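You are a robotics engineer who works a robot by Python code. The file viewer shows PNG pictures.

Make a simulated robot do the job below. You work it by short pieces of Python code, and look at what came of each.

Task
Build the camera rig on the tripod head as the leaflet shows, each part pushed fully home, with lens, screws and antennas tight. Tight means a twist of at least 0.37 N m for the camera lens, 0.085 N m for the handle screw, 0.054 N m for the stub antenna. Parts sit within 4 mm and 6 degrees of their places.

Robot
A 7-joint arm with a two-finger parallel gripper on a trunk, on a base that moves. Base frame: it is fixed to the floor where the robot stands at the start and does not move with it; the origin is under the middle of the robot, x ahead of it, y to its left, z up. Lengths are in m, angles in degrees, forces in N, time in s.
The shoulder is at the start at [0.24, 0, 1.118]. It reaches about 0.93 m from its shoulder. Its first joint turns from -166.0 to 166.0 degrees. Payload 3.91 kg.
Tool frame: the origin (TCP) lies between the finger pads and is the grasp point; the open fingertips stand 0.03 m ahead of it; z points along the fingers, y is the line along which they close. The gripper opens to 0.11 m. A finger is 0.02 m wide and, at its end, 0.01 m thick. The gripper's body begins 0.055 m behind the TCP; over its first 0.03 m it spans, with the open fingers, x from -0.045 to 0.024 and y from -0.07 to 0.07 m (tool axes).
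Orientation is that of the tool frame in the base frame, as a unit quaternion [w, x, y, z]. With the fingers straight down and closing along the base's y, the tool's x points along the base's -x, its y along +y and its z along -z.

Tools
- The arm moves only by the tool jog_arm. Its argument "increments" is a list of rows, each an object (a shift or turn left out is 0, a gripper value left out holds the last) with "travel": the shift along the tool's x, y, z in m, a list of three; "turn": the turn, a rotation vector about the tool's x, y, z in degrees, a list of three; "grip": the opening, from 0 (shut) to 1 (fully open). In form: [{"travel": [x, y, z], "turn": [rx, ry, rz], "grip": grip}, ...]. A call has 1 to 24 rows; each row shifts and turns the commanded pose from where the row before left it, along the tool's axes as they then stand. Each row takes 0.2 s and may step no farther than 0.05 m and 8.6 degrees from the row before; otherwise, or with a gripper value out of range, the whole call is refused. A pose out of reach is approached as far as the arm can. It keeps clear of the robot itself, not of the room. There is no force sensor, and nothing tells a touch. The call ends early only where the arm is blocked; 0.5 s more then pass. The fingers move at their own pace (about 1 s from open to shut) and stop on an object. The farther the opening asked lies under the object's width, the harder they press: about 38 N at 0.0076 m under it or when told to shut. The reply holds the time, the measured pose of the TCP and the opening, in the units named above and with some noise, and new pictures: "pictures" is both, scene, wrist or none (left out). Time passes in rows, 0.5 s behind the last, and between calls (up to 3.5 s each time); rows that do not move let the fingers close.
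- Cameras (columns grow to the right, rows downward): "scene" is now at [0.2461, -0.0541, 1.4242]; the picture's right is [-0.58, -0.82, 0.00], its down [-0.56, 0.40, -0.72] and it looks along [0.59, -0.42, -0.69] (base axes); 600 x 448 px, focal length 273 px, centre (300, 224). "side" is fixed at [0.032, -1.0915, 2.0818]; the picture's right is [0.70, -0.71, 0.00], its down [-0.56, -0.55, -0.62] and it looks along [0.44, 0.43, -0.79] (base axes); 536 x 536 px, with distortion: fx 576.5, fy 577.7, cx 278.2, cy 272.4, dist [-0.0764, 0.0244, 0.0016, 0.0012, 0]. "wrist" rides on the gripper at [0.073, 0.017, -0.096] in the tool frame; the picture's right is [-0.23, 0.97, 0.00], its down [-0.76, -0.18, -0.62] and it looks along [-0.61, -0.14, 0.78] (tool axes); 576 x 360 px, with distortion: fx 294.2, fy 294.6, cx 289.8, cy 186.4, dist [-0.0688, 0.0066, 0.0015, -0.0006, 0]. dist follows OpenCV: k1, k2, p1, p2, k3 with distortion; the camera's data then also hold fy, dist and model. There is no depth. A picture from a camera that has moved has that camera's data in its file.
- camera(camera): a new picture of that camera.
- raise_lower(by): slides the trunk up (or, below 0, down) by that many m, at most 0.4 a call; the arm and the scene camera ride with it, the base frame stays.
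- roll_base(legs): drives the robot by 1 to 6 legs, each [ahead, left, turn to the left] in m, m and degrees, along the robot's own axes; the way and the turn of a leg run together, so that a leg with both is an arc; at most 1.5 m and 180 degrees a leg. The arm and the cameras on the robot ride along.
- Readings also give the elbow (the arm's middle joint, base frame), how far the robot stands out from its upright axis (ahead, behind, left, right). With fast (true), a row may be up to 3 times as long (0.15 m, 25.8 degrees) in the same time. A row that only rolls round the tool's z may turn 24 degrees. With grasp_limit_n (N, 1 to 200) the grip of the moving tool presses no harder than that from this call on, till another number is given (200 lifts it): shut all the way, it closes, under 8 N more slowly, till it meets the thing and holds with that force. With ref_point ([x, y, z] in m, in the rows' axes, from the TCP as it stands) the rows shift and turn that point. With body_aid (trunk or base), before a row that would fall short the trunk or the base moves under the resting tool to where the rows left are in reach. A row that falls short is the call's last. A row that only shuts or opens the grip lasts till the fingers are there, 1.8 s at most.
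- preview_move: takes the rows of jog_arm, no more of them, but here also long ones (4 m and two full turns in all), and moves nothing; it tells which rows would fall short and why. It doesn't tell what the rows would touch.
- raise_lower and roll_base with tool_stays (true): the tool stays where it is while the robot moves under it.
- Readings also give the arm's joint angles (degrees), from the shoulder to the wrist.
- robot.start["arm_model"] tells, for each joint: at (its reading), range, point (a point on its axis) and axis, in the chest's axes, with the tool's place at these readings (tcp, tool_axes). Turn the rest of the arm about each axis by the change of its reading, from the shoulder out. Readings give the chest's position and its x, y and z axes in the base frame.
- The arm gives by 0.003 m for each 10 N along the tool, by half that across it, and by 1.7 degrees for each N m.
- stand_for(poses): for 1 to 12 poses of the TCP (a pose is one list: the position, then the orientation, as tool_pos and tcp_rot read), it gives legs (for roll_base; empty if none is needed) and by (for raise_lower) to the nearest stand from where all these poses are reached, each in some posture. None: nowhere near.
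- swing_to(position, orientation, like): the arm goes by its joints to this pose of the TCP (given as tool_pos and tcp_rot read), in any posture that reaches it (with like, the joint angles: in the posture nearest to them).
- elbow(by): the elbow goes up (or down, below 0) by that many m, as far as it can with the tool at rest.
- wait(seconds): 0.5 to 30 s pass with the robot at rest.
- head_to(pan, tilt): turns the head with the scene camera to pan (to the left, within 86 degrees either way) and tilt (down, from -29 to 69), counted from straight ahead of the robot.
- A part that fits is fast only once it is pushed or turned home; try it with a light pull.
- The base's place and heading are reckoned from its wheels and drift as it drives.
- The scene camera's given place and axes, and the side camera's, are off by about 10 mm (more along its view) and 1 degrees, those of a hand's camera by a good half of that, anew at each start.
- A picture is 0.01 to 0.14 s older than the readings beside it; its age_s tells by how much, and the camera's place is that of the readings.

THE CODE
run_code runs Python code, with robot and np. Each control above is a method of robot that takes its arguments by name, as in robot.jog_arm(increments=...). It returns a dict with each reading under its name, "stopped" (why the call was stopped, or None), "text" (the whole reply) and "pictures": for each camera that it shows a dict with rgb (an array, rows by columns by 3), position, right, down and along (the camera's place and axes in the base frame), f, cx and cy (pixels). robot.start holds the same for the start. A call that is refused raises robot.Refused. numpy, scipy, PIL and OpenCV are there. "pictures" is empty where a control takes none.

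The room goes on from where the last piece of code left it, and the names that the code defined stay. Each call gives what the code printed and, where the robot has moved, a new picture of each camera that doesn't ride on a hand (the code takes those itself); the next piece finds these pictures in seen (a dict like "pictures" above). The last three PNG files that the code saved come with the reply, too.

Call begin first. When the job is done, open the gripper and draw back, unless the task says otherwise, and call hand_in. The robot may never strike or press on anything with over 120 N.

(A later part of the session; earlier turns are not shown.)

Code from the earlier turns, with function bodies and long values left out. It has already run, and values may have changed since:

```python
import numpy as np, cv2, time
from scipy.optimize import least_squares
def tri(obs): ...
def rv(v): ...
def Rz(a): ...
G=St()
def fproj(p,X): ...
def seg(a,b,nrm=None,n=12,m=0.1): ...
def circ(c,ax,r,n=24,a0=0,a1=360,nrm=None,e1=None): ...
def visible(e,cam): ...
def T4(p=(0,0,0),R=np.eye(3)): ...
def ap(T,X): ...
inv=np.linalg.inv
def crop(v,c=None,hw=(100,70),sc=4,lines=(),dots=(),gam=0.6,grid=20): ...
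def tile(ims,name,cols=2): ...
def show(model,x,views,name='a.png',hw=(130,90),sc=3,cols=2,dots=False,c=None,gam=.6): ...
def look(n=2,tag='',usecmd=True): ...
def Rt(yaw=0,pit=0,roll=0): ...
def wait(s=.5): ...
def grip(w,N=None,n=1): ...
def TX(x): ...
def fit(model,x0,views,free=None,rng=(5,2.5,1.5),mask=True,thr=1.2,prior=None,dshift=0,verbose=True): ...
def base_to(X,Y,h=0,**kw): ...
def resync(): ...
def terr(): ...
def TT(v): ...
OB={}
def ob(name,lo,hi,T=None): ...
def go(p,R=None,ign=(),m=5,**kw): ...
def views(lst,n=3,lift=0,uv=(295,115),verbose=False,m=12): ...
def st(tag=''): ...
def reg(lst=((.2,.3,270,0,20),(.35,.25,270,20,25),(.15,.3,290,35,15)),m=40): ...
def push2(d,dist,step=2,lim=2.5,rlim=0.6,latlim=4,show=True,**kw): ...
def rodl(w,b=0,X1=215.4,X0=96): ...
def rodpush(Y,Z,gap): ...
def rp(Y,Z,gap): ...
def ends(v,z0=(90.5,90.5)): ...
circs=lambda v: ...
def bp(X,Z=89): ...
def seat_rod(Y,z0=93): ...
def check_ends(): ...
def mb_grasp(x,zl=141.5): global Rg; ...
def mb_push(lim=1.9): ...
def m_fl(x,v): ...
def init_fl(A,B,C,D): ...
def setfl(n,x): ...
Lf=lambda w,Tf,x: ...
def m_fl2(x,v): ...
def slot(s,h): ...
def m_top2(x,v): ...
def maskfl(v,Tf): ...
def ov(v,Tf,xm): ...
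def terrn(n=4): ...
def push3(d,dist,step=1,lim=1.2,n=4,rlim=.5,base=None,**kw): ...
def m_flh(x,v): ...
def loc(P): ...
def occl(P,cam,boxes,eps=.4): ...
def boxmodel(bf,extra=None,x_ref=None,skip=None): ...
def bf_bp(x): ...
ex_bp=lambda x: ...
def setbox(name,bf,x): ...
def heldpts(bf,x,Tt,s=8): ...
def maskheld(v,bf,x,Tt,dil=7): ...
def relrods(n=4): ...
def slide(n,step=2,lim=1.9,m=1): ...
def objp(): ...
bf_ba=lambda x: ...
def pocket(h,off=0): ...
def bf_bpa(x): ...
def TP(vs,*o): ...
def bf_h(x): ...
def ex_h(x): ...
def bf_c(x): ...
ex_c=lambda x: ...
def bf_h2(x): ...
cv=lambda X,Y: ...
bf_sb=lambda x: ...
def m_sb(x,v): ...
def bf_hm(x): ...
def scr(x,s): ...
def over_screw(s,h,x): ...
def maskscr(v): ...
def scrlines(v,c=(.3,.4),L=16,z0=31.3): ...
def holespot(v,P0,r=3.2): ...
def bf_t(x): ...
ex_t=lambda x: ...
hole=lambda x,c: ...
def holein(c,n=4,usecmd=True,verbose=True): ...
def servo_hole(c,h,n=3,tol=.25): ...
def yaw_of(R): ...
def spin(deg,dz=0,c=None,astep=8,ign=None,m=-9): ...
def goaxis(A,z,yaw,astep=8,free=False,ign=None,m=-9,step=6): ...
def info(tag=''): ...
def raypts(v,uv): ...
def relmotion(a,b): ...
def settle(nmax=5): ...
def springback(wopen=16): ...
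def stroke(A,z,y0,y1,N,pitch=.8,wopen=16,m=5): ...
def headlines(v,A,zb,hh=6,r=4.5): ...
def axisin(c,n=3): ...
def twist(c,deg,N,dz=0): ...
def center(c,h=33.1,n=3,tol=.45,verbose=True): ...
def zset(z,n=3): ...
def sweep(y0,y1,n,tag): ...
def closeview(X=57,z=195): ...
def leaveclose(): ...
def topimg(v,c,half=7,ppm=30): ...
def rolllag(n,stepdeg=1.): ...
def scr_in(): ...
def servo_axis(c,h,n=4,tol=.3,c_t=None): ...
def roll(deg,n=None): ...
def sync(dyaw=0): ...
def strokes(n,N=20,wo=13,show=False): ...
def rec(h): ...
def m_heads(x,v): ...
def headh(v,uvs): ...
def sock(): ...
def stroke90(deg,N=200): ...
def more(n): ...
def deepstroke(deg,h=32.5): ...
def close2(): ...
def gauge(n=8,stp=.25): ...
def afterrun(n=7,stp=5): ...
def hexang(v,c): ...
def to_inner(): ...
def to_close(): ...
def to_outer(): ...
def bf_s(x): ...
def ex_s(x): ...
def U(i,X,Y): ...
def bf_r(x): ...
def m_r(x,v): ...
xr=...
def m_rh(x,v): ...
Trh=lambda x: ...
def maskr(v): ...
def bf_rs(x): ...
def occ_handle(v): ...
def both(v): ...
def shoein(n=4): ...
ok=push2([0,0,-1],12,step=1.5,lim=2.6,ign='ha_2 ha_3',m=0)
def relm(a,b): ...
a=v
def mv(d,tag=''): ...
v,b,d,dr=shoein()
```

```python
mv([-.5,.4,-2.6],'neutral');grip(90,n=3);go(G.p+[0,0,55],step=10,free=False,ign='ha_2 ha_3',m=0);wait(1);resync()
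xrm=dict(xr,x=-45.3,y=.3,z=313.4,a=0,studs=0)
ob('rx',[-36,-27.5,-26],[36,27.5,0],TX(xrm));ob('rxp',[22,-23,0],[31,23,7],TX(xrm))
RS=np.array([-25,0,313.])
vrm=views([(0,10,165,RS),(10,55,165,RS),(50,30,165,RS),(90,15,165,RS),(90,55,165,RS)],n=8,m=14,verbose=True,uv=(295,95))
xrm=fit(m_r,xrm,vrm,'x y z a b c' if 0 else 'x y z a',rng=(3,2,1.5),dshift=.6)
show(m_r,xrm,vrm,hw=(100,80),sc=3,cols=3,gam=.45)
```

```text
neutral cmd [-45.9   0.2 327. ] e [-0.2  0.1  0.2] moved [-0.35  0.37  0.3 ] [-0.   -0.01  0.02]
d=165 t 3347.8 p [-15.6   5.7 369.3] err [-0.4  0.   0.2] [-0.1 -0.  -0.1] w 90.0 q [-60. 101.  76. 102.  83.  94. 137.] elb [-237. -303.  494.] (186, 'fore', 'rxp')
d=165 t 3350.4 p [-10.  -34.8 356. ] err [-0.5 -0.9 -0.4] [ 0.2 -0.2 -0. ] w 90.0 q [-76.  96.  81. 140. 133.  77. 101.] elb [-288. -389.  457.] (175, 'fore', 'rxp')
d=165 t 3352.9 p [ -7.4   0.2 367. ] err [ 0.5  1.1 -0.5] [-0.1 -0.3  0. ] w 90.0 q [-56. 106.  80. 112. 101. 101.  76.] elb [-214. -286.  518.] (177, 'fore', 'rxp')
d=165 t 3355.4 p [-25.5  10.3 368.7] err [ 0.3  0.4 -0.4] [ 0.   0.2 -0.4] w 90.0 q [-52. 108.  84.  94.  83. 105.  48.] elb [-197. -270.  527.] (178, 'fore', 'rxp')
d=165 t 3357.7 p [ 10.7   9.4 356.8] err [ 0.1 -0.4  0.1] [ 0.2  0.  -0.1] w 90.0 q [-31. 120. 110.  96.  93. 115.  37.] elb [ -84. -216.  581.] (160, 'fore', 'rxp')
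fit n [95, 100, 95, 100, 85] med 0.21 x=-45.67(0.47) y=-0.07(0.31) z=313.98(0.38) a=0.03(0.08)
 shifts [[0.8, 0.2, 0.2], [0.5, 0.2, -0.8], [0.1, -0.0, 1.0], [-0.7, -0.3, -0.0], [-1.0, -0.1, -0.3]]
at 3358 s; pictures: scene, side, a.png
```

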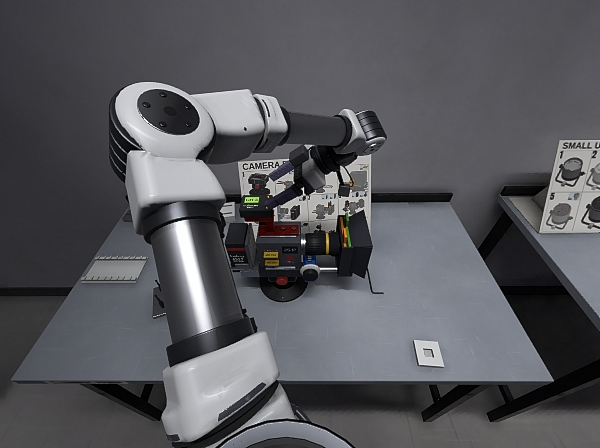

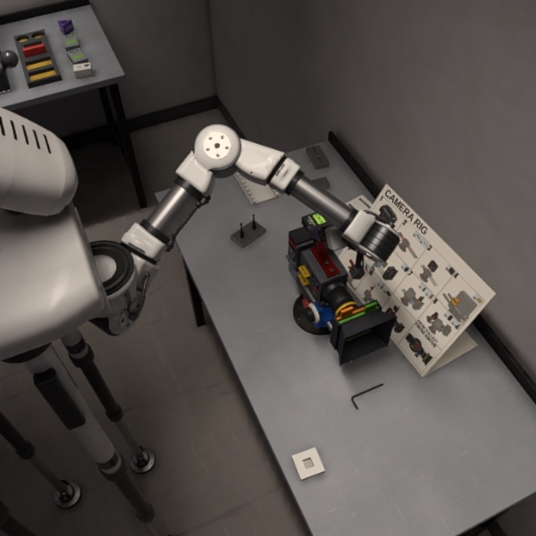

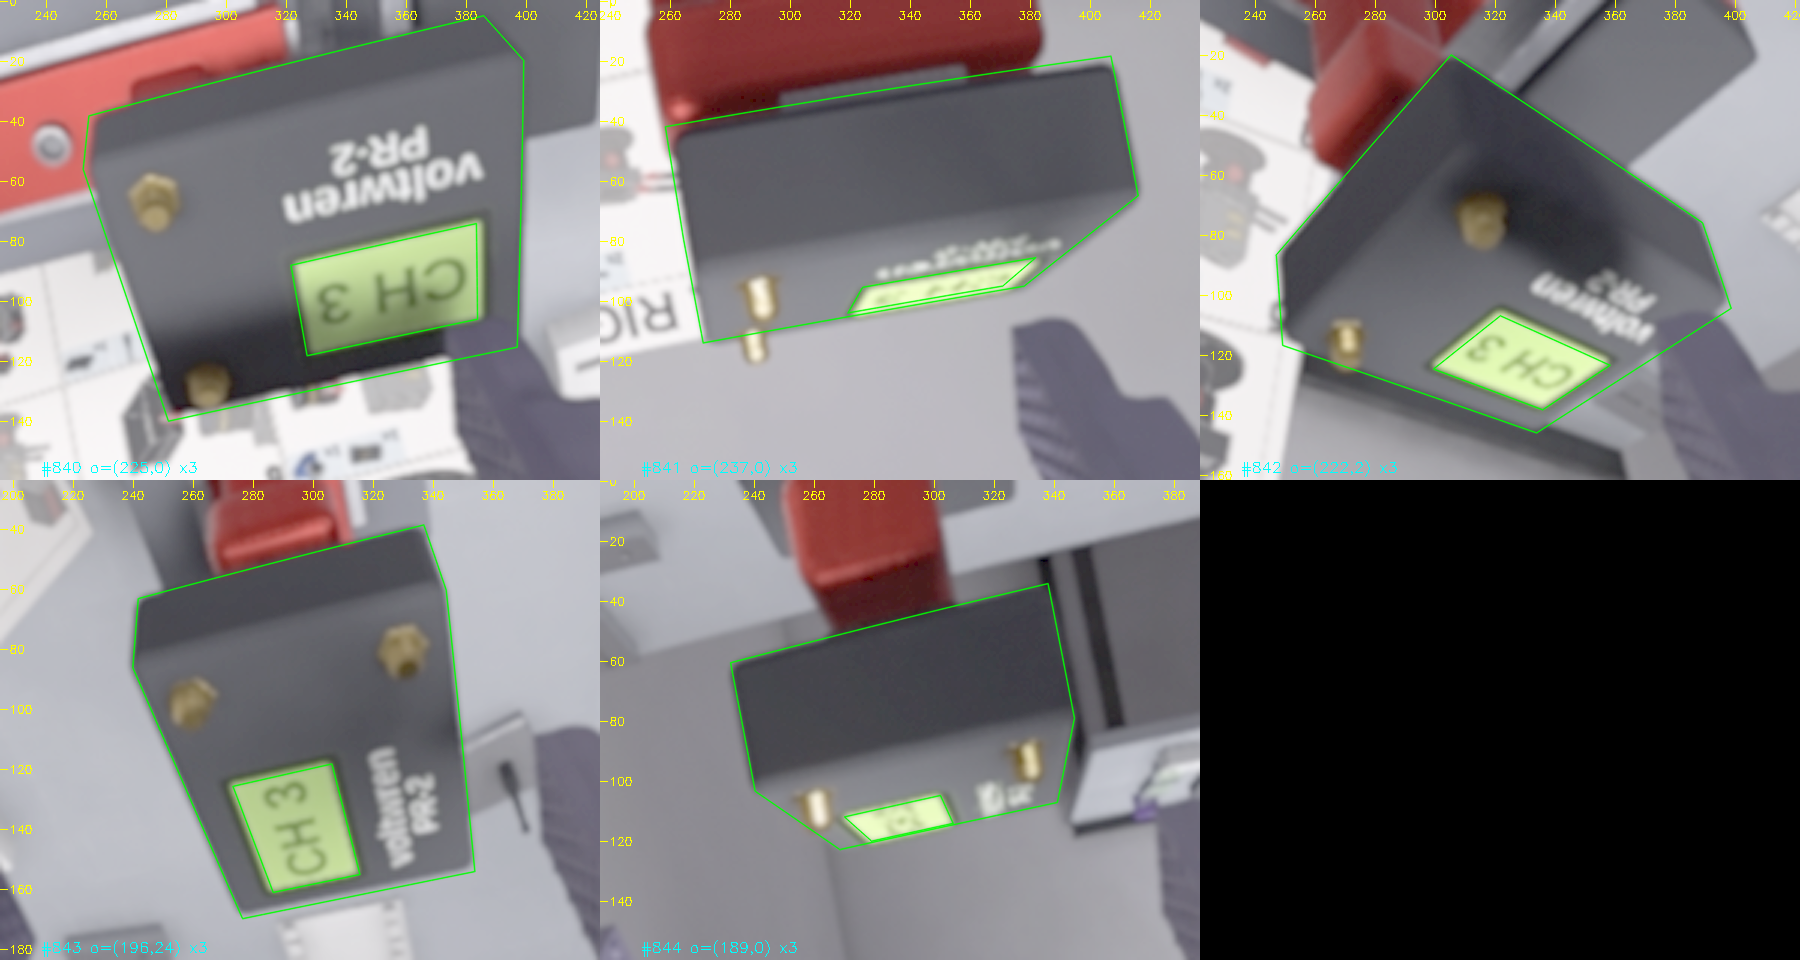

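```python
go([20,0,440],Rt(60,20));go([100,-120,460],Rt(10));st()
base_to(-227,-750);base_to(-227,-655);st()
go([-120,-20,450],Rt(10));D=reg();st();print(OB['ants'])
```

```text
t 3361.9 p [ 101.7 -119.1  460. ] err [ 1.4  0.6 -0. ] [ 0.1 -0.2  0.2] w 90.0 q [-54. 108.  63. 112.  62. 107. 103.] elb [-200. -282.  545.] (277, 'fore', 'rxp')
base [-222.1 -751.4    0.2] shoulder [-224. -509.  416.]
base [-229.1 -647.4    0.2] shoulder [-228. -409.  417.]
 t 3368.3 p [-180.1  -20.4  459.7] err [0.1 0.  0.6] [-0.  -0.1  0.1] w 90.0 q [-54. 108.  63. 111.  62. 107. 103.] elb [-479. -184.  546.] (304, 'fore', 'rx')
drift [-0.43 -2.83] 0.24 [433, 358, 267]
[[ 0.21  0.23  0.41  0.03  0.02 -0.04]
 [ 0.16 -0.55  0.55  0.    0.    0.02]
 [-0.51  0.15  0.2   0.11 -0.01  0.03]]
base [-226.7 -651.3    0.5]
 t 3376.8 p [-31.4 140.2 326.3] err [-0.4 -0.   0.3] [-0.   0.1 -0.3] w 90.0 q [-21. 104.  89.  88.  90.  94.  79.] elb [-319.  -75.  507.] (147, 'fore', 'rx')
(array([[  0.9397,   0.342 ,   0.    , 355.57  ],
       [ -0.342 ,   0.9397,   0.    , -46.411 ],
       [  0.    ,   0.    ,   1.    ,   0.    ],
       [  0.    ,   0.    ,   0.    ,   1.    ]]), array([-31. , -50. ,  -4.5]), array([31. , 50. , 70.5]))
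at 3377 s; pictures: scene, side
```

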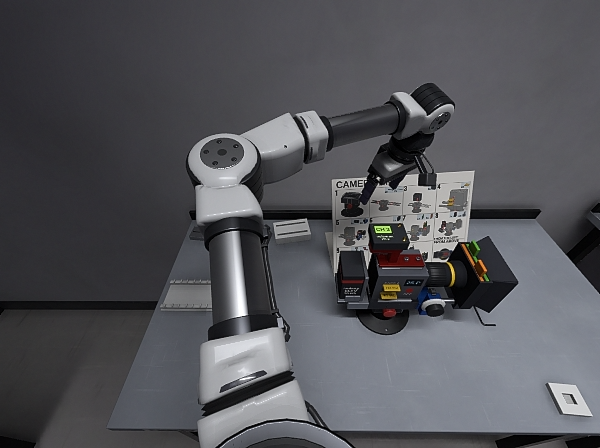

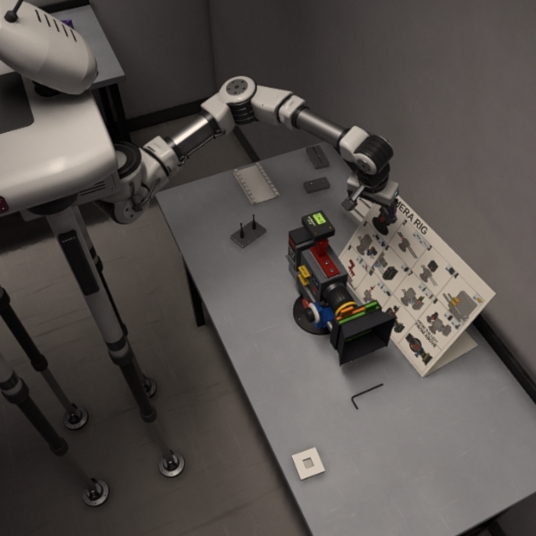

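```python
go([-60,100,430],Rt(35));go([-250,0,400],Rt(45));go([-345,-78,230],Rt(45))
AN=np.array([-350,-78,30.])
van=views([(20,10,195,AN),(20,45,195,AN),(60,35,195,AN),(110,10,195,AN),(110,45,195,AN),(150,30,195,AN)],n=8,m=16,verbose=True,uv=(295,95))
tile([crop(x,AN,(100,80),3,gam=.5) for x in van],'a.png',3)
```

```text
d=203 t 3383.9 p [-336.6  -89.1  118.9] err [ 1.5 -0.6  0.4] [-0.2  0.2 -0.1] w 90.0 q [-88.  85. 106. 138. 115.  80. 107.] elb [-583. -368.  378.] (179, 'fore', 'ba_0')
20 45 [-315.9048 -154.7655  104.509 ] would fall short: row 1, 2 (row 1: joint 4 at its end (1 is at the shoulder); short by 0.015 m and 6.0 degrees; the last pose is in reach with the tru
d=219 t 3386.4 p [-293.1 -103.7  114.4] err [-0.6  0.2  0.8] [-0.2  0.1 -0.2] w 90.0 q [-64.  84. 117. 144. 137. 107.  38.] elb [-535. -232.  367.] (96, 'fore', 'ba_0')
d=203 t 3390.4 p [-340.6  -66.1  117.2] err [-0.8  0.3 -1.2] [0.2 0.1 0. ] w 90.0 q [-77.  84. 104. 128. 106.  93.  18.] elb [-567. -302.  371.] (147, 'fore', 'ba_0')
no room 110 45 [(np.float64(-22.4), 'wcam', 'ba_0'), (np.float64(-19.6), 'palm', 'ba_0'), (np.float64(-15.7), 'wcam', 'body')]
d=211 t 3392.9 p [-331.   -33.9  113.4] err [ 0.3 -1.8 -0.2] [-0.1  0.1 -0.5] w 90.0 q [-57.  92. 110. 106.  85.  99. -18.] elb [-512. -192.  414.] (108, 'fore', 'ba_0')
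at 3393 s; pictures: scene, side, a.png
```

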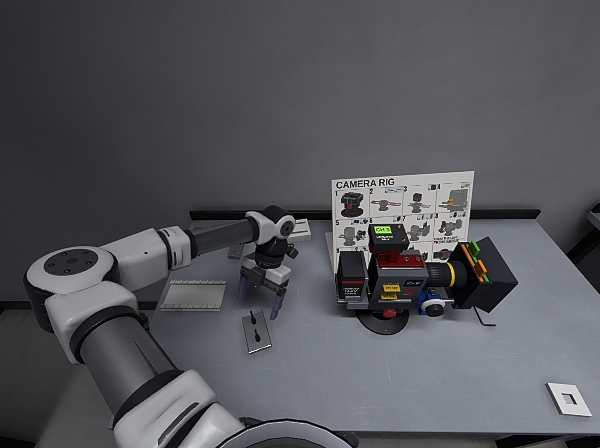

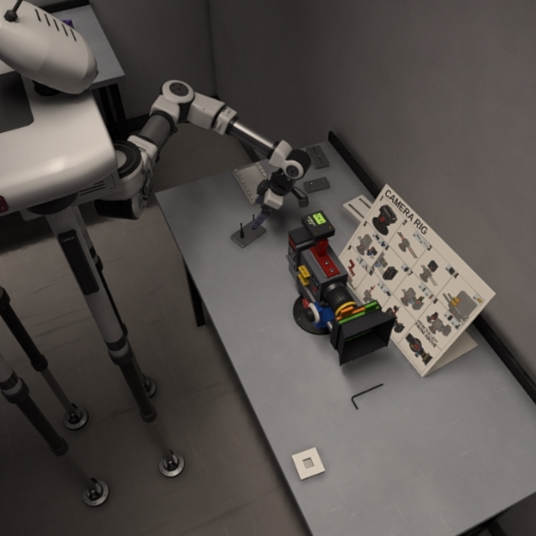

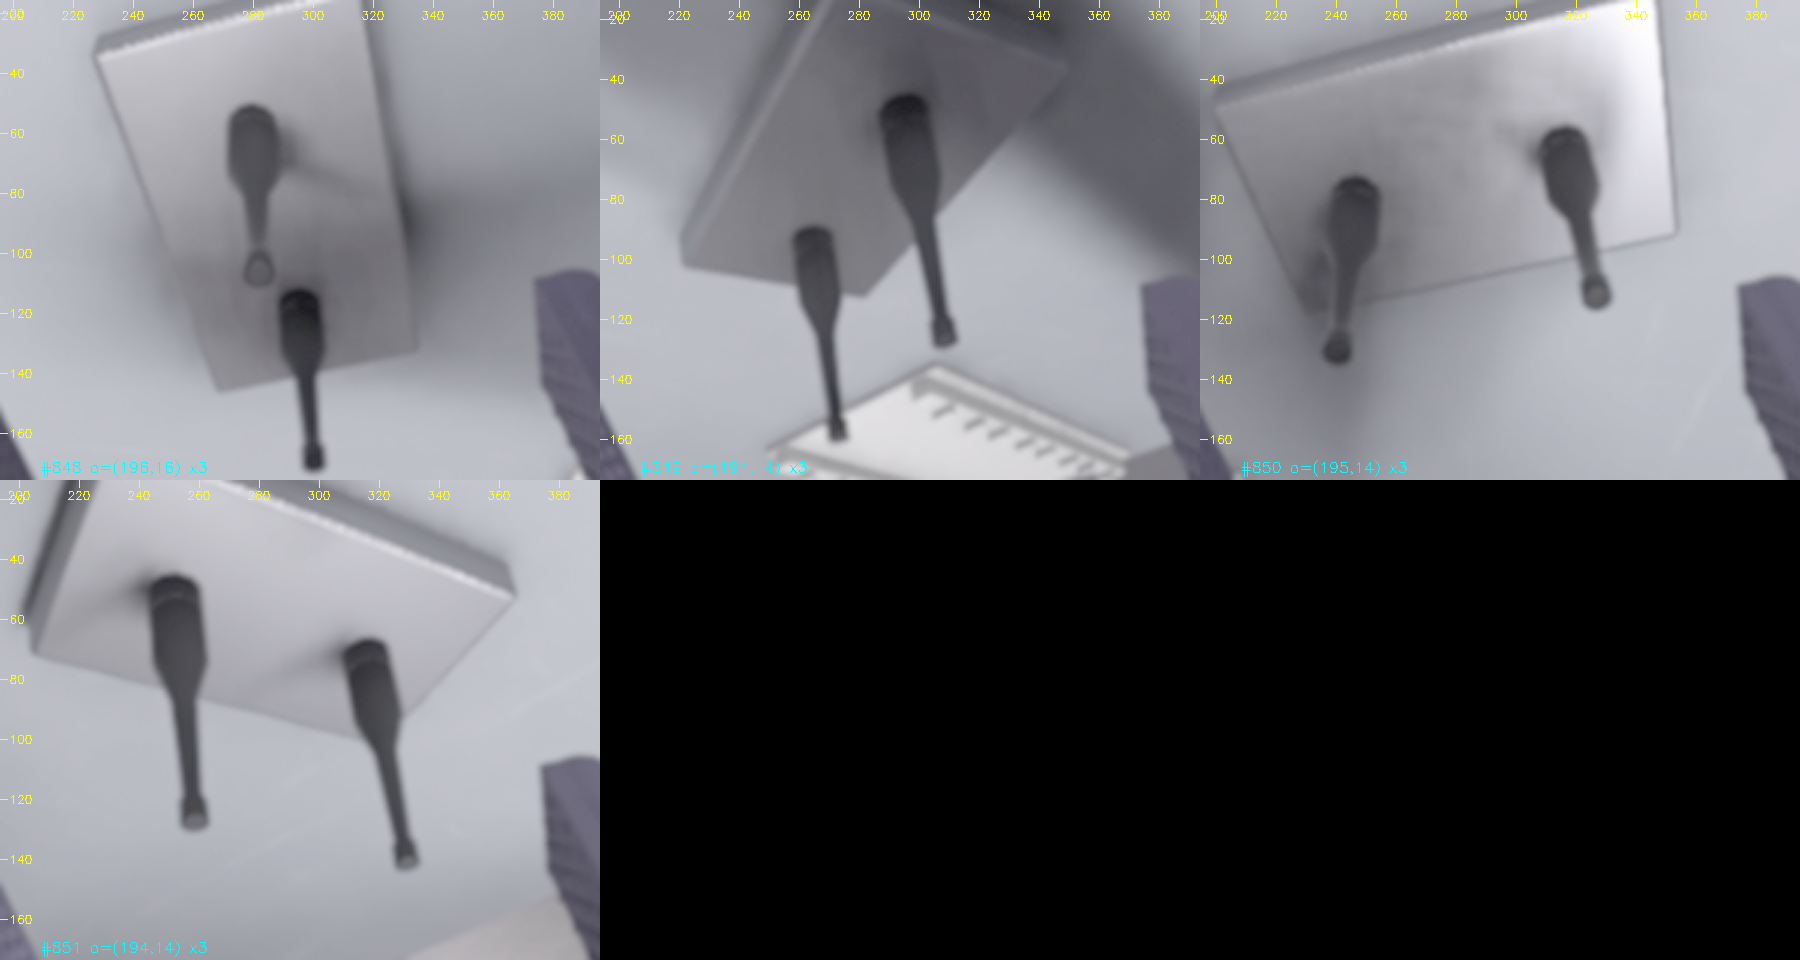

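```python
def U(i,X,Y,vs=None,W=600,H=480):
    v=(vs or van)[i];x0,y0,sc=v['_crop'];return (v,(x0+(X-W*(i%3)+.5)/sc-.5,y0+(Y-H*(i//3)+.5)/sc-.5))
for nm,o in dict(tipN=[U(0,259,273),U(1,945,342),U(2,1597,296),U(3,406,862)],tipF=[U(0,314,464),U(1,838,437),U(2,1337,352),U(3,195,822)],
  pl1=[U(0,97,55),U(2,1657,0)],pl2=[U(0,218,391),U(1,682,265),U(2,1213,108)],pl3=[U(0,418,350),U(1,864,295),U(2,1310,316),U(3,33,653)],pl4=[U(1,1068,70),U(2,1676,233)]).items():
    X,r=tri(o);print(nm,X.round(1),r.round(1))
```

```text
tipN [-338.2  -92.2   67.2] [0.4 0.6 0.8 0.3]
tipF [-354.7  -45.3   67.4] [0.3 0.3 0.9 0.5]
pl1 [-303.7 -105.4    6.9] [0.1 0.1]
pl2 [-335.7  -13.     6.5] [0.5 0.2 0.4]
pl3 [-390.2  -33.1    6.7] [0.4 0.4 0.4 0.4]
pl4 [-357.6 -124.5    6.3] [0.8 0.8]
at 3393 s; pictures: none, as the robot has not moved
```

```python
def cone(c,z0,r0,z1,r1,cam,n=6,m=.1):
    w=cam-c;w[2]=0;D=np.linalg.norm(w);w/=D;s=np.cross([0,0,1.],w);E=[]
    for k in (1,-1):
        # tangent generator of the cone
        sl=(r1-r0)/(z1-z0);cc=np.clip((r0+sl*(cam[2]-c[2]-z0))/D,-.95,.95);u=cc*w+k*np.sqrt(1-cc*cc)*s
        E.append(seg(c+[0,0,z0]+r0*u,c+[0,0,z1]+r1*u,None,n,m))
    return E
def ant_edges(c,x,cam):
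    c=np.array(c,float);w=cam-c;w[2]=0;w/=np.linalg.norm(w)
    E=cone(c,0,x['r1'],x['h1'],x['r1'],cam,10)+cone(c,x['h1'],x['r1'],x['h2'],x['r2'],cam,3,.3)+cone(c,x['h2']+3,x['r2'],x['h3']-2,x['r2'],cam,8)+cone(c,x['h3'],x['r3'],x['h4'],x['r3'],cam,2,.3)
    return E+[circ(c,[0,0,1],x['r1'],8,-65,65,e1=w),circ(c+[0,0,x['h4']],[0,0,1],x['r3'],5,115,245,e1=w)]
def m_a(x,v):
    def ef(cam):
        E=[]
        for k in x['which']: E+=ant_edges([x['x'+k],x['y'+k],x['z']],x,cam)
        return E
    return np.eye(4),ef
xa=dict(xN=-338.2,yN=-92.2,xF=-354.7,yF=-45.3,z=6.6,r1=5.2,h1=22,h2=30,r2=2,h3=56,h4=60.6,r3=2.7,which='NF')
xa=fit(m_a,xa,van,'xN yN xF yF z r1 h1 h2 r2 h4 r3',rng=(3,2,1.5),dshift=.6)
show(m_a,xa,van,hw=(75,75),sc=6,cols=2,gam=.5)
```

```text
fit n [118, 118, 118, 118] med 0.15 xN=-338.11(0.45) yN=-92.36(0.39) xF=-354.78(0.48) yF=-45.47(0.44) z=8.29(0.63) r1=5.83(0.04) h1=18.45(0.67) h2=31.90(0.69) r2=2.06(0.04) h4=59.27(0.23) r3=2.73(0.06)
 shifts [[0.1, 0.1, 0.6], [0.0, 0.2, -0.0], [-0.8, -0.9, -0.3], [0.4, 0.3, -0.1]]
at 3393 s; pictures: a.png
```

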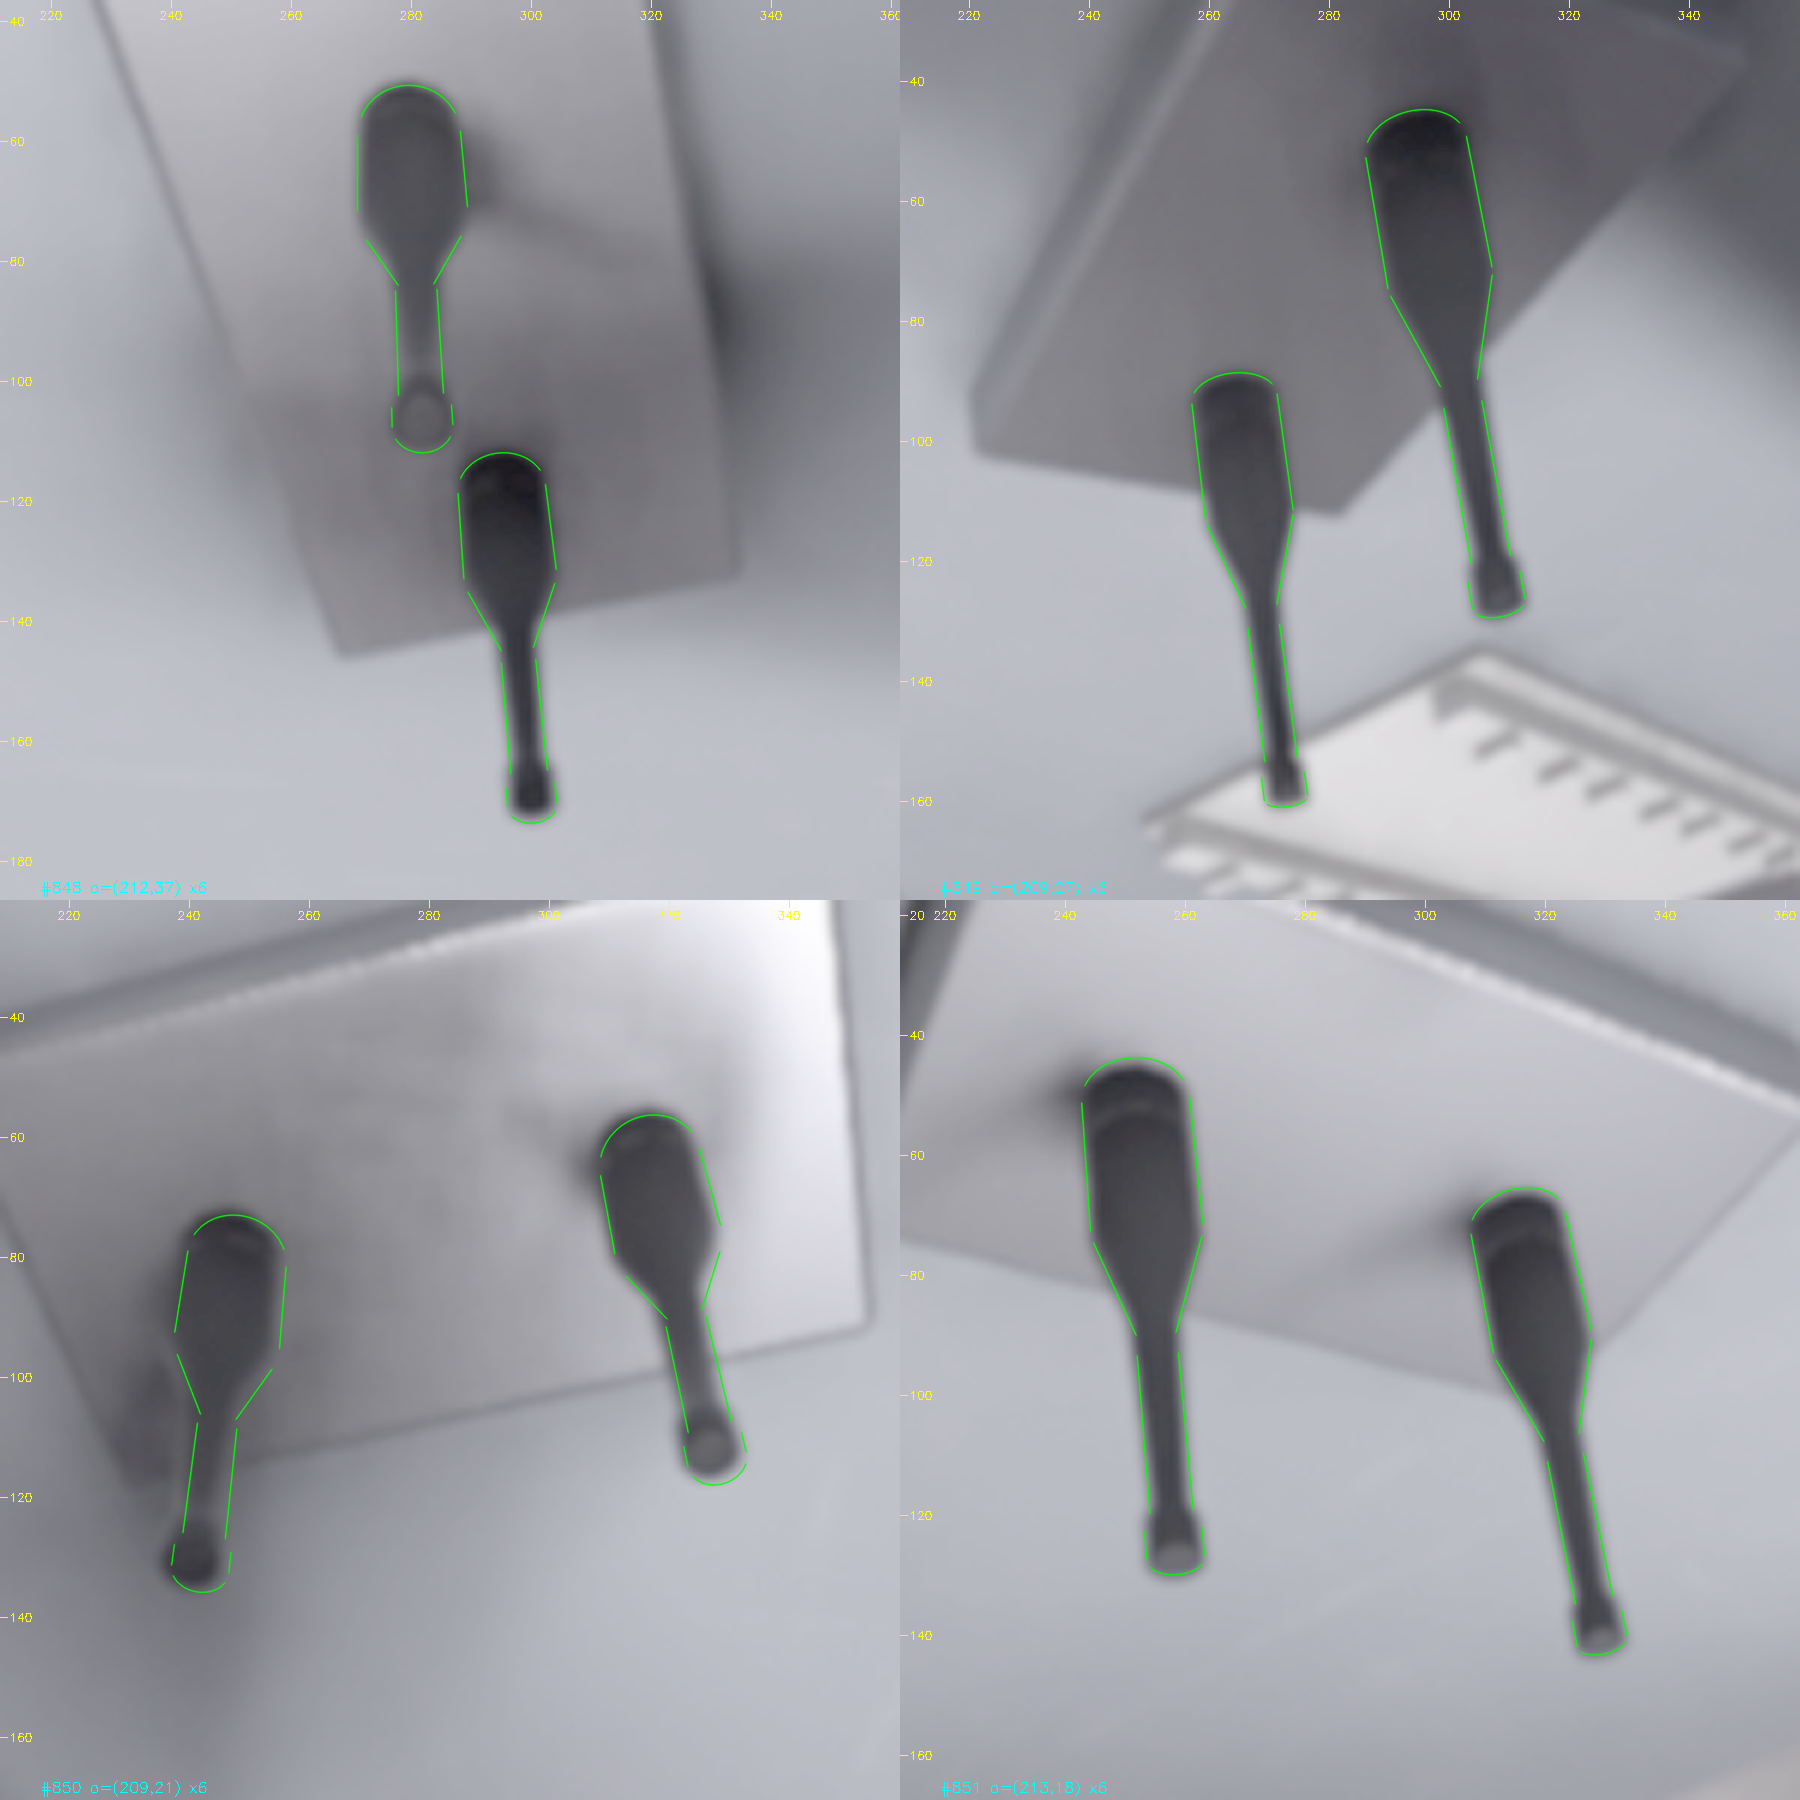

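```python
OB.pop('ants');Tp=T4([-346.6,-69,6.6],Rz(19.6));ob('apl',[-30,-50,-11],[30,50,0],Tp)
def antob(n,c):
    ob(n+'b',[-6,-6,0],[6,6,26],T4(c));ob(n+'w',[-3,-3,26],[3,3,61],T4(c))
antob('aN',[xa['xN'],xa['yN'],6.6]);antob('aF',[xa['xF'],xa['yF'],6.6])
go(G.p+[0,0,110]);go([-300,-40,330],Rt(90));go([-150,-20,440],Rt(30));grip(44);go([-19,0,420],Rt(0))
VST=[]
for yaw,Y,z in ((0,19,362),(0,-19,362),(90,-19,362),(90,19,362),(180,19,362),(180,-19,362)):
    if abs(yaw-G.get('yw',0) if isinstance(G,dict) else yaw-getattr(G,'yw',0))>1: go([-19,G.p[1],385],step=12);go([-19,Y,385],Rt(yaw))
    G.yw=yaw;go([-19,Y,z],Rt(yaw),step=12);wait(1);VST.append(look(8,usecmd=False))
st()
XS=[fit(m_r,xrm,[v],'x y z a',rng=(3,2,1.5),prior={'z':(314,.3)}) for v in VST]
tile([crop(v,(290,125),(100,80),3,[fproj(v,ap(TX(x),e['line'])) for e in m_r(x,v)[1](ap(inv(TX(x)),v['position'])) if visible(e,ap(inv(TX(x)),v['position']))],gam=.5) for v,x in zip(VST,XS)],'a.png',3)
```

```text
t 3423.0 p [-18.9 -19.2 361.9] err [ 0.1 -0.2 -0.1] [ 0.  -0.1 -0.1] w 44.3 q [-31. 110.  81. 110.  68.  91. -81.] elb [-370. -109.  546.] (185, 'fore', 'rxp')
fit n [88] med 0.32 x=-45.77(0.06) y=-0.68(0.09) z=314.39(0.21) a=0.76(0.24)
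fit n [73] med 0.18 x=-45.72(0.05) y=-1.26(0.12) z=314.35(0.23) a=-0.16(0.26)
fit n [80] med 0.29 x=-44.57(0.15) y=-0.97(0.11) z=313.66(0.27) a=0.24(0.20)
fit n [86] med 0.20 x=-44.81(0.14) y=0.51(0.06) z=314.52(0.22) a=0.04(0.15)
fit n [69] med 0.17 x=-44.94(0.11) y=1.57(0.13) z=315.14(0.28) a=0.39(0.22)
fit n [89] med 0.13 x=-45.28(0.08) y=0.96(0.08) z=314.03(0.16) a=0.35(0.15)
at 3423 s; pictures: scene, side, a.png
```

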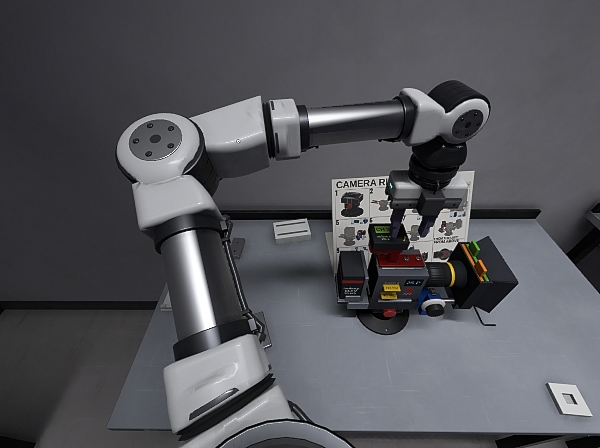

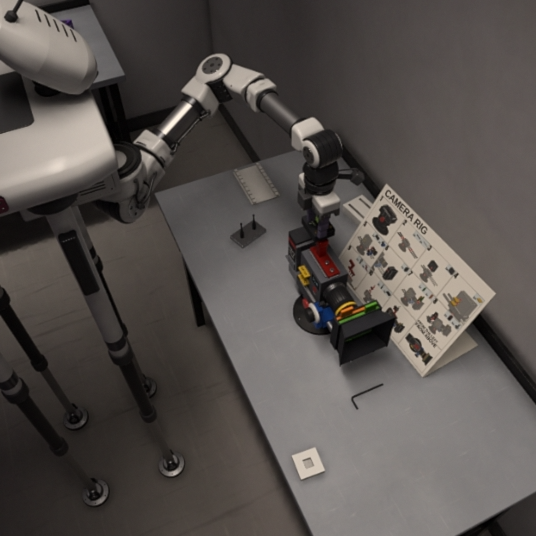

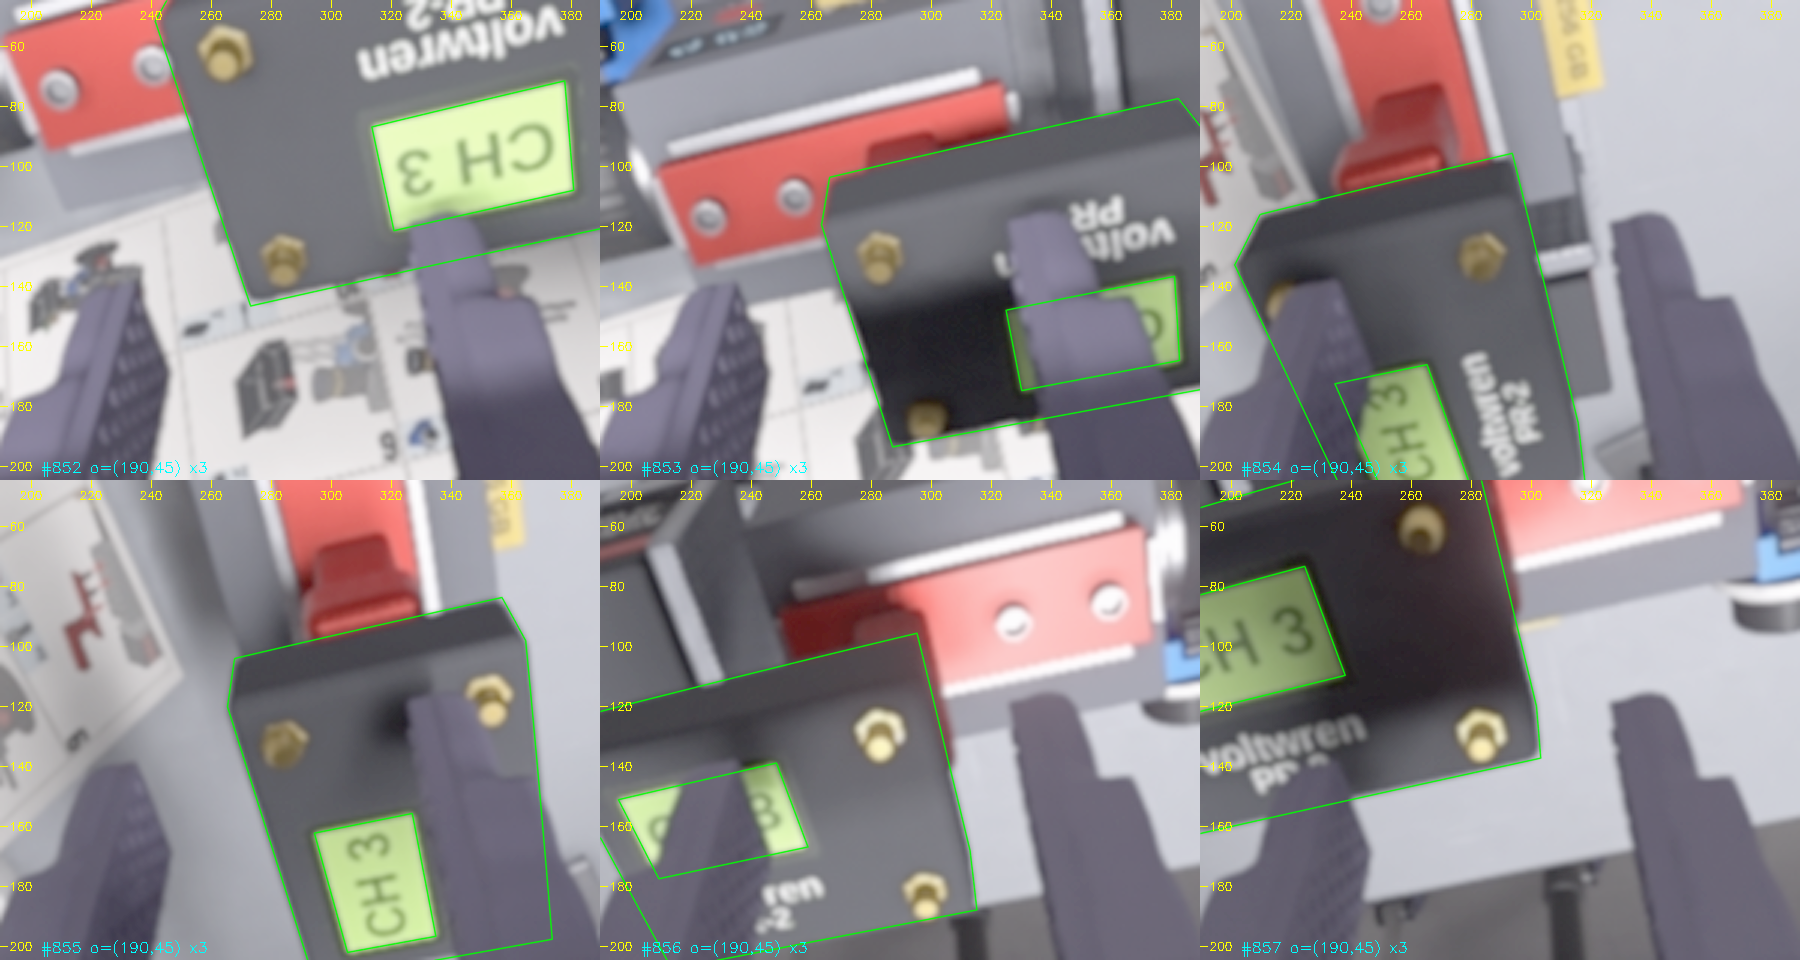

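```python
for v,x in zip(VST,XS): v['_T']=TX(x)
def m_st(x,v):
    def ef(cam):
        E=[]
        for k in 'PM':
            c=np.array([x['x'+k],x['y'+k],0]);w=cam-c;w[2]=0;w/=np.linalg.norm(w)
            E+=[circ(c+[0,0,x['h']],[0,0,1],x['r'],14)]
        return E
    return v['_T'],ef
xst=dict(xP=26.5,yP=18.8,xM=26.5,yM=-19,h=7,r=2.3)
xst=fit(m_st,xst,VST,'xP yP xM yM h r',rng=(2,1.5,1.2),thr=1.5)
ims=[]
for v in VST:
    T_,ef=m_st(xst,v);es=ef(ap(inv(T_),v['position']))
    for e in es: ims.append(crop(v,ap(T_,e['line']).mean(0)-[0,0,2],(14,14),11,[fproj(v,ap(T_,e['line']))],gam=.6,grid=0))
tile(ims,'a.png',6)
```

```text
fit n [28, 26, 13, 24, 28, 27] med 0.28 xP=25.90(0.08) yP=18.57(0.08) xM=25.74(0.07) yM=-18.92(0.07) h=7.01(0.11) r=1.95(0.04)
at 3423 s; pictures: a.png
```

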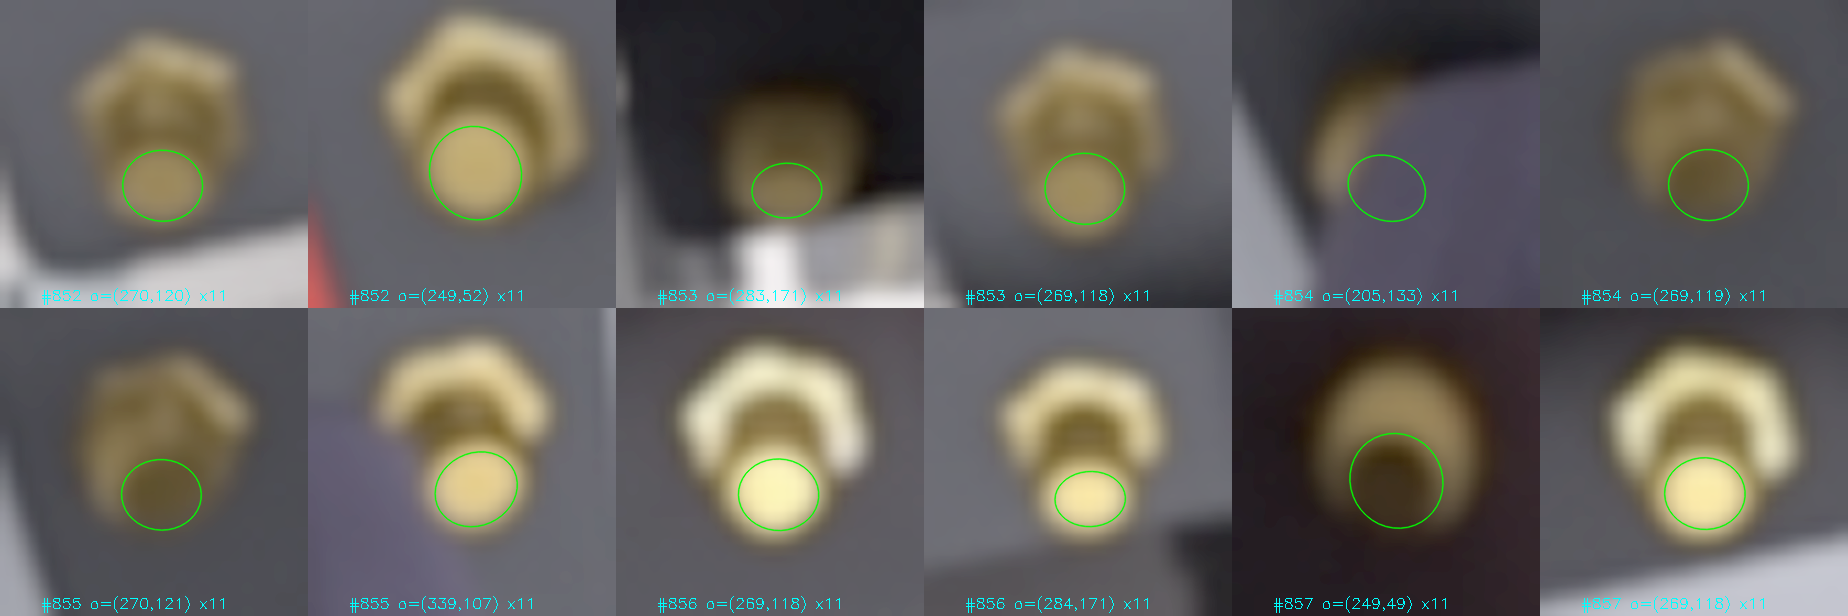

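```python
go([-19,-19,400],step=12);go([-80,-19,430],Rt(120));go([-230,-40,400],Rt(70));grip(30)
Ra=Rt(60);cA=np.array([xa['xN'],xa['yN'],6.6]);go([cA[0],cA[1],200],Ra)
def ant_in(k,n=5):
    v=look(n,usecmd=False);x=fit(m_a,dict(xa,which=k),[v],'x%s y%s'%(k,k),rng=(3,2,1.5),verbose=False)
    c=np.array([x['x'+k],x['y'+k],6.6]);t=ap(inv(TT(v)),c);print('antenna foot in tool',t.round(2),'W',c.round(1),'tp',v['tp'].round(1));return v,x,t
V=[]
go([cA[0],cA[1],110],Ra,step=20)
for h in (70,45,36.5):
    wait(.5);v,x,t=ant_in('N');V.append((v,x));go(G.p+v['tR']@np.r_[t[:2]-[0,.4],t[2]-h],step=8,m=3,free=False)
wait(1);v,x,t=ant_in('N');st()
show(m_a,x,[v],hw=(90,80),sc=6,gam=.5)
```

```text
antenna foot in tool [ -0.46   0.8  103.28] W [-338.   -93.     6.6] tp [-337.1  -92.2  109.9]
antenna foot in tool [-0.06 -0.39 69.91] W [-337.8  -92.5    6.6] tp [-337.8  -92.7   76.5]
antenna foot in tool [ 1.39  0.57 45.33] W [-338.1  -93.5    6.6] tp [-339.   -92.2   51.9]
antenna foot in tool [-1.01  0.24 36.79] W [-338.   -92.9    6.6] tp [-336.9  -93.1   43.4]
 t 3439.0 p [-336.6  -93.8   43. ] err [ 0.7 -1.   0. ] [-0.2  0.2 -0.1] w 30.2 q [-84.  80. 115. 128. 113.  77.  72.] elb [-574. -348.  343.] (120, 'fore', 'aNw')
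at 3439 s; pictures: scene, side, a.png
```

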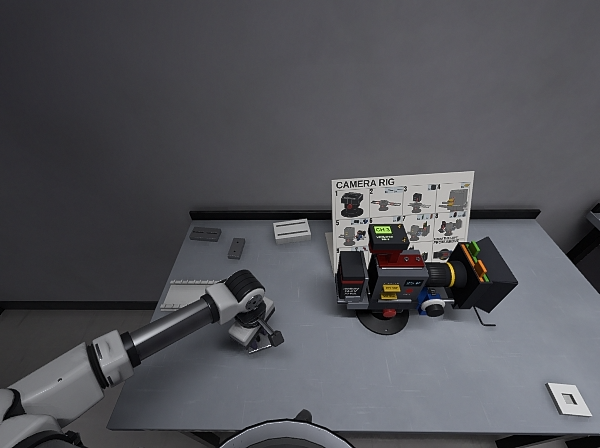

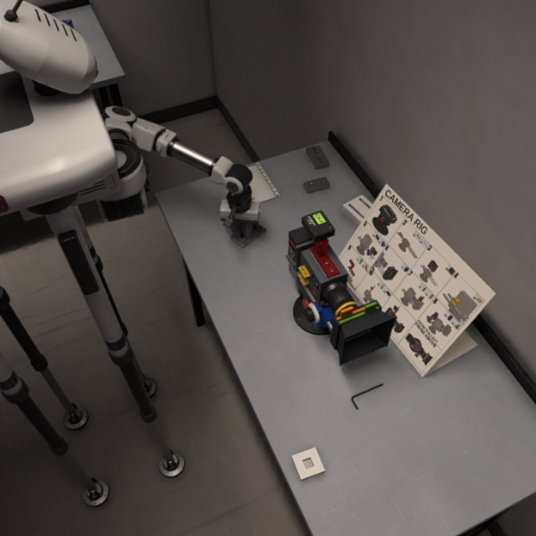

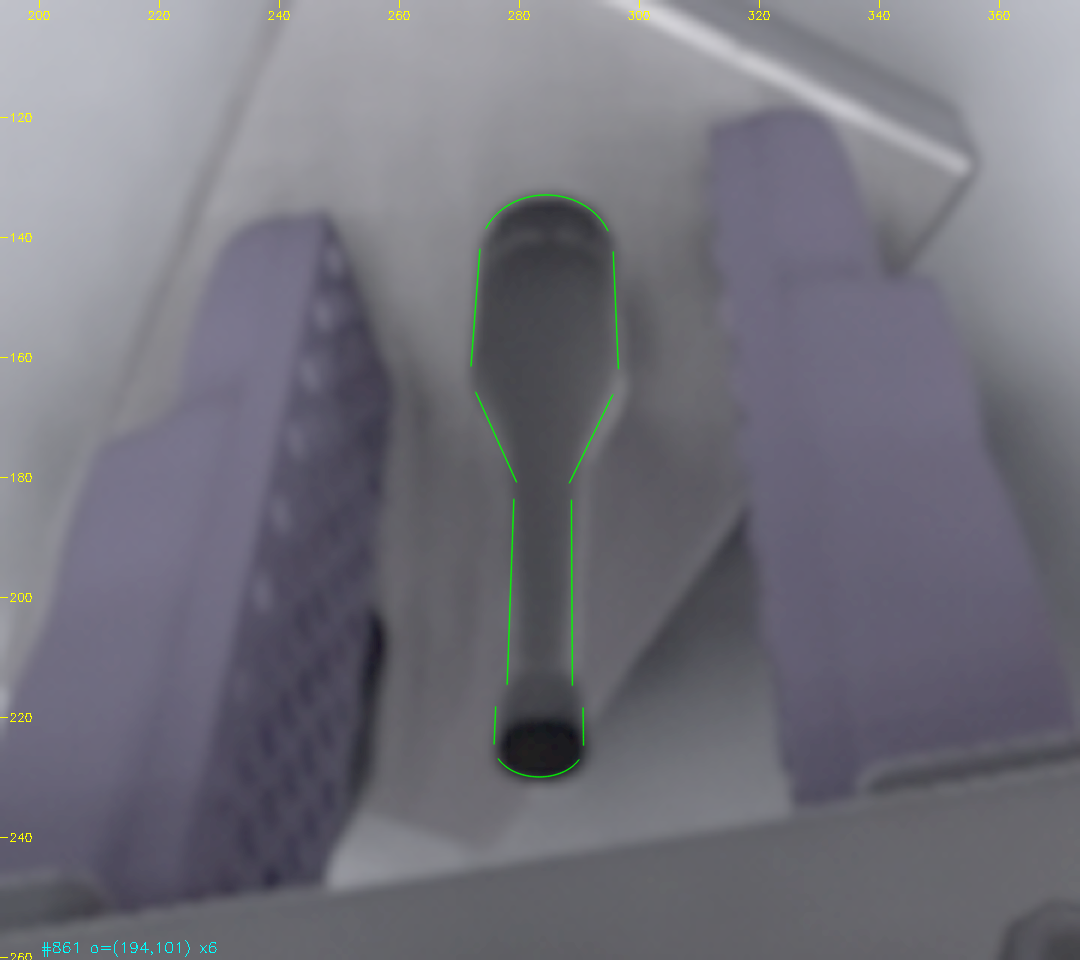

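```python
def centre_ant(k,h=36.5,n=4):
    for i in range(n):
        v,x,t=ant_in(k,4);d=np.r_[t[:2]-[0,.4],t[2]-h]
        if np.linalg.norm(d[:2])<.45 or i==n-1: break
        go(G.p+v['tR']@d*.7,step=3,m=2,free=False);wait(1)
    return v,x,t
v0,x0,t0=centre_ant('N')
grip(16,n=2);grip(0,N=6,n=7);st('soft');grip(0,N=25,n=3);st('firm');v1=look(6,usecmd=False)
ok=push2([0,0,1],15,step=3,lim=2.5,ign='aNb aNw apl',m=0);print(ok)
if ok: go(G.p+[0,0,25],step=8,ign='aNb aNw apl',m=0);go(G.p+Ra@[-25,0,0],step=8,ign='aNb aNw apl',m=0)
wait();v2=look(8,usecmd=False)
tile([crop(x,(285,150),(60,95),5,gam=.5) for x in (v0,v1,v2)],'a.png',3)
```

```text
antenna foot in tool [-1.    0.23 36.79] W [-338.   -92.9    6.6] tp [-336.9  -93.1   43.4]
antenna foot in tool [-1.02  0.23 36.79] W [-337.9  -92.9    6.6] tp [-336.8  -93.1   43.4]
antenna foot in tool [ 0.69  0.72 36.05] W [-337.4  -92.     6.6] tp [-337.5  -91.    42.7]
antenna foot in tool [ 0.68  0.71 36.05] W [-337.4  -92.     6.6] tp [-337.5  -91.    42.6]
soft t 3445.9 p [-338.5  -93.5   43.1] err [-0.4 -1.2  0.2] [-0.2  0.2 -0.1] w 11.9 q [-84.  81. 115. 128. 113.  77.  72.] elb [-574. -348.  344.] (121, 'fore', 'aNw')
firm t 3446.6 p [-338.5  -93.5   43.1] err [-0.4 -1.2  0.2] [-0.2  0.2 -0.1] w 11.6 q [-84.  81. 115. 128. 113.  77.  72.] elb [-574. -348.  344.] (121, 'fore', 'aNw')
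s 3.0 at [-337.7  -92.6   46.4] lag -0.5 lat [ 0.5 -0.3  0. ] drot [-0.  -0.1  0.1] w 11.6
s 6.0 at [-337.5  -91.7   49.5] lag -0.6 lat [0.7 0.6 0. ] drot [-0.  -0.1  0.1] w 11.6
s 9.0 at [-337.1  -91.8   52.7] lag -0.9 lat [1.  0.5 0. ] drot [ 0.  -0.   0.1] w 11.6
s 12.0 at [-337.3  -92.4   55.2] lag -0.3 lat [ 0.8 -0.1  0. ] drot [-0.  -0.1  0.2] w 11.6
s 15.0 at [-336.6  -91.9   58. ] lag -0.1 lat [1.6 0.4 0. ] drot [ 0.  -0.   0.1] w 11.6
True
at 3452 s; pictures: scene, side, a.png
```

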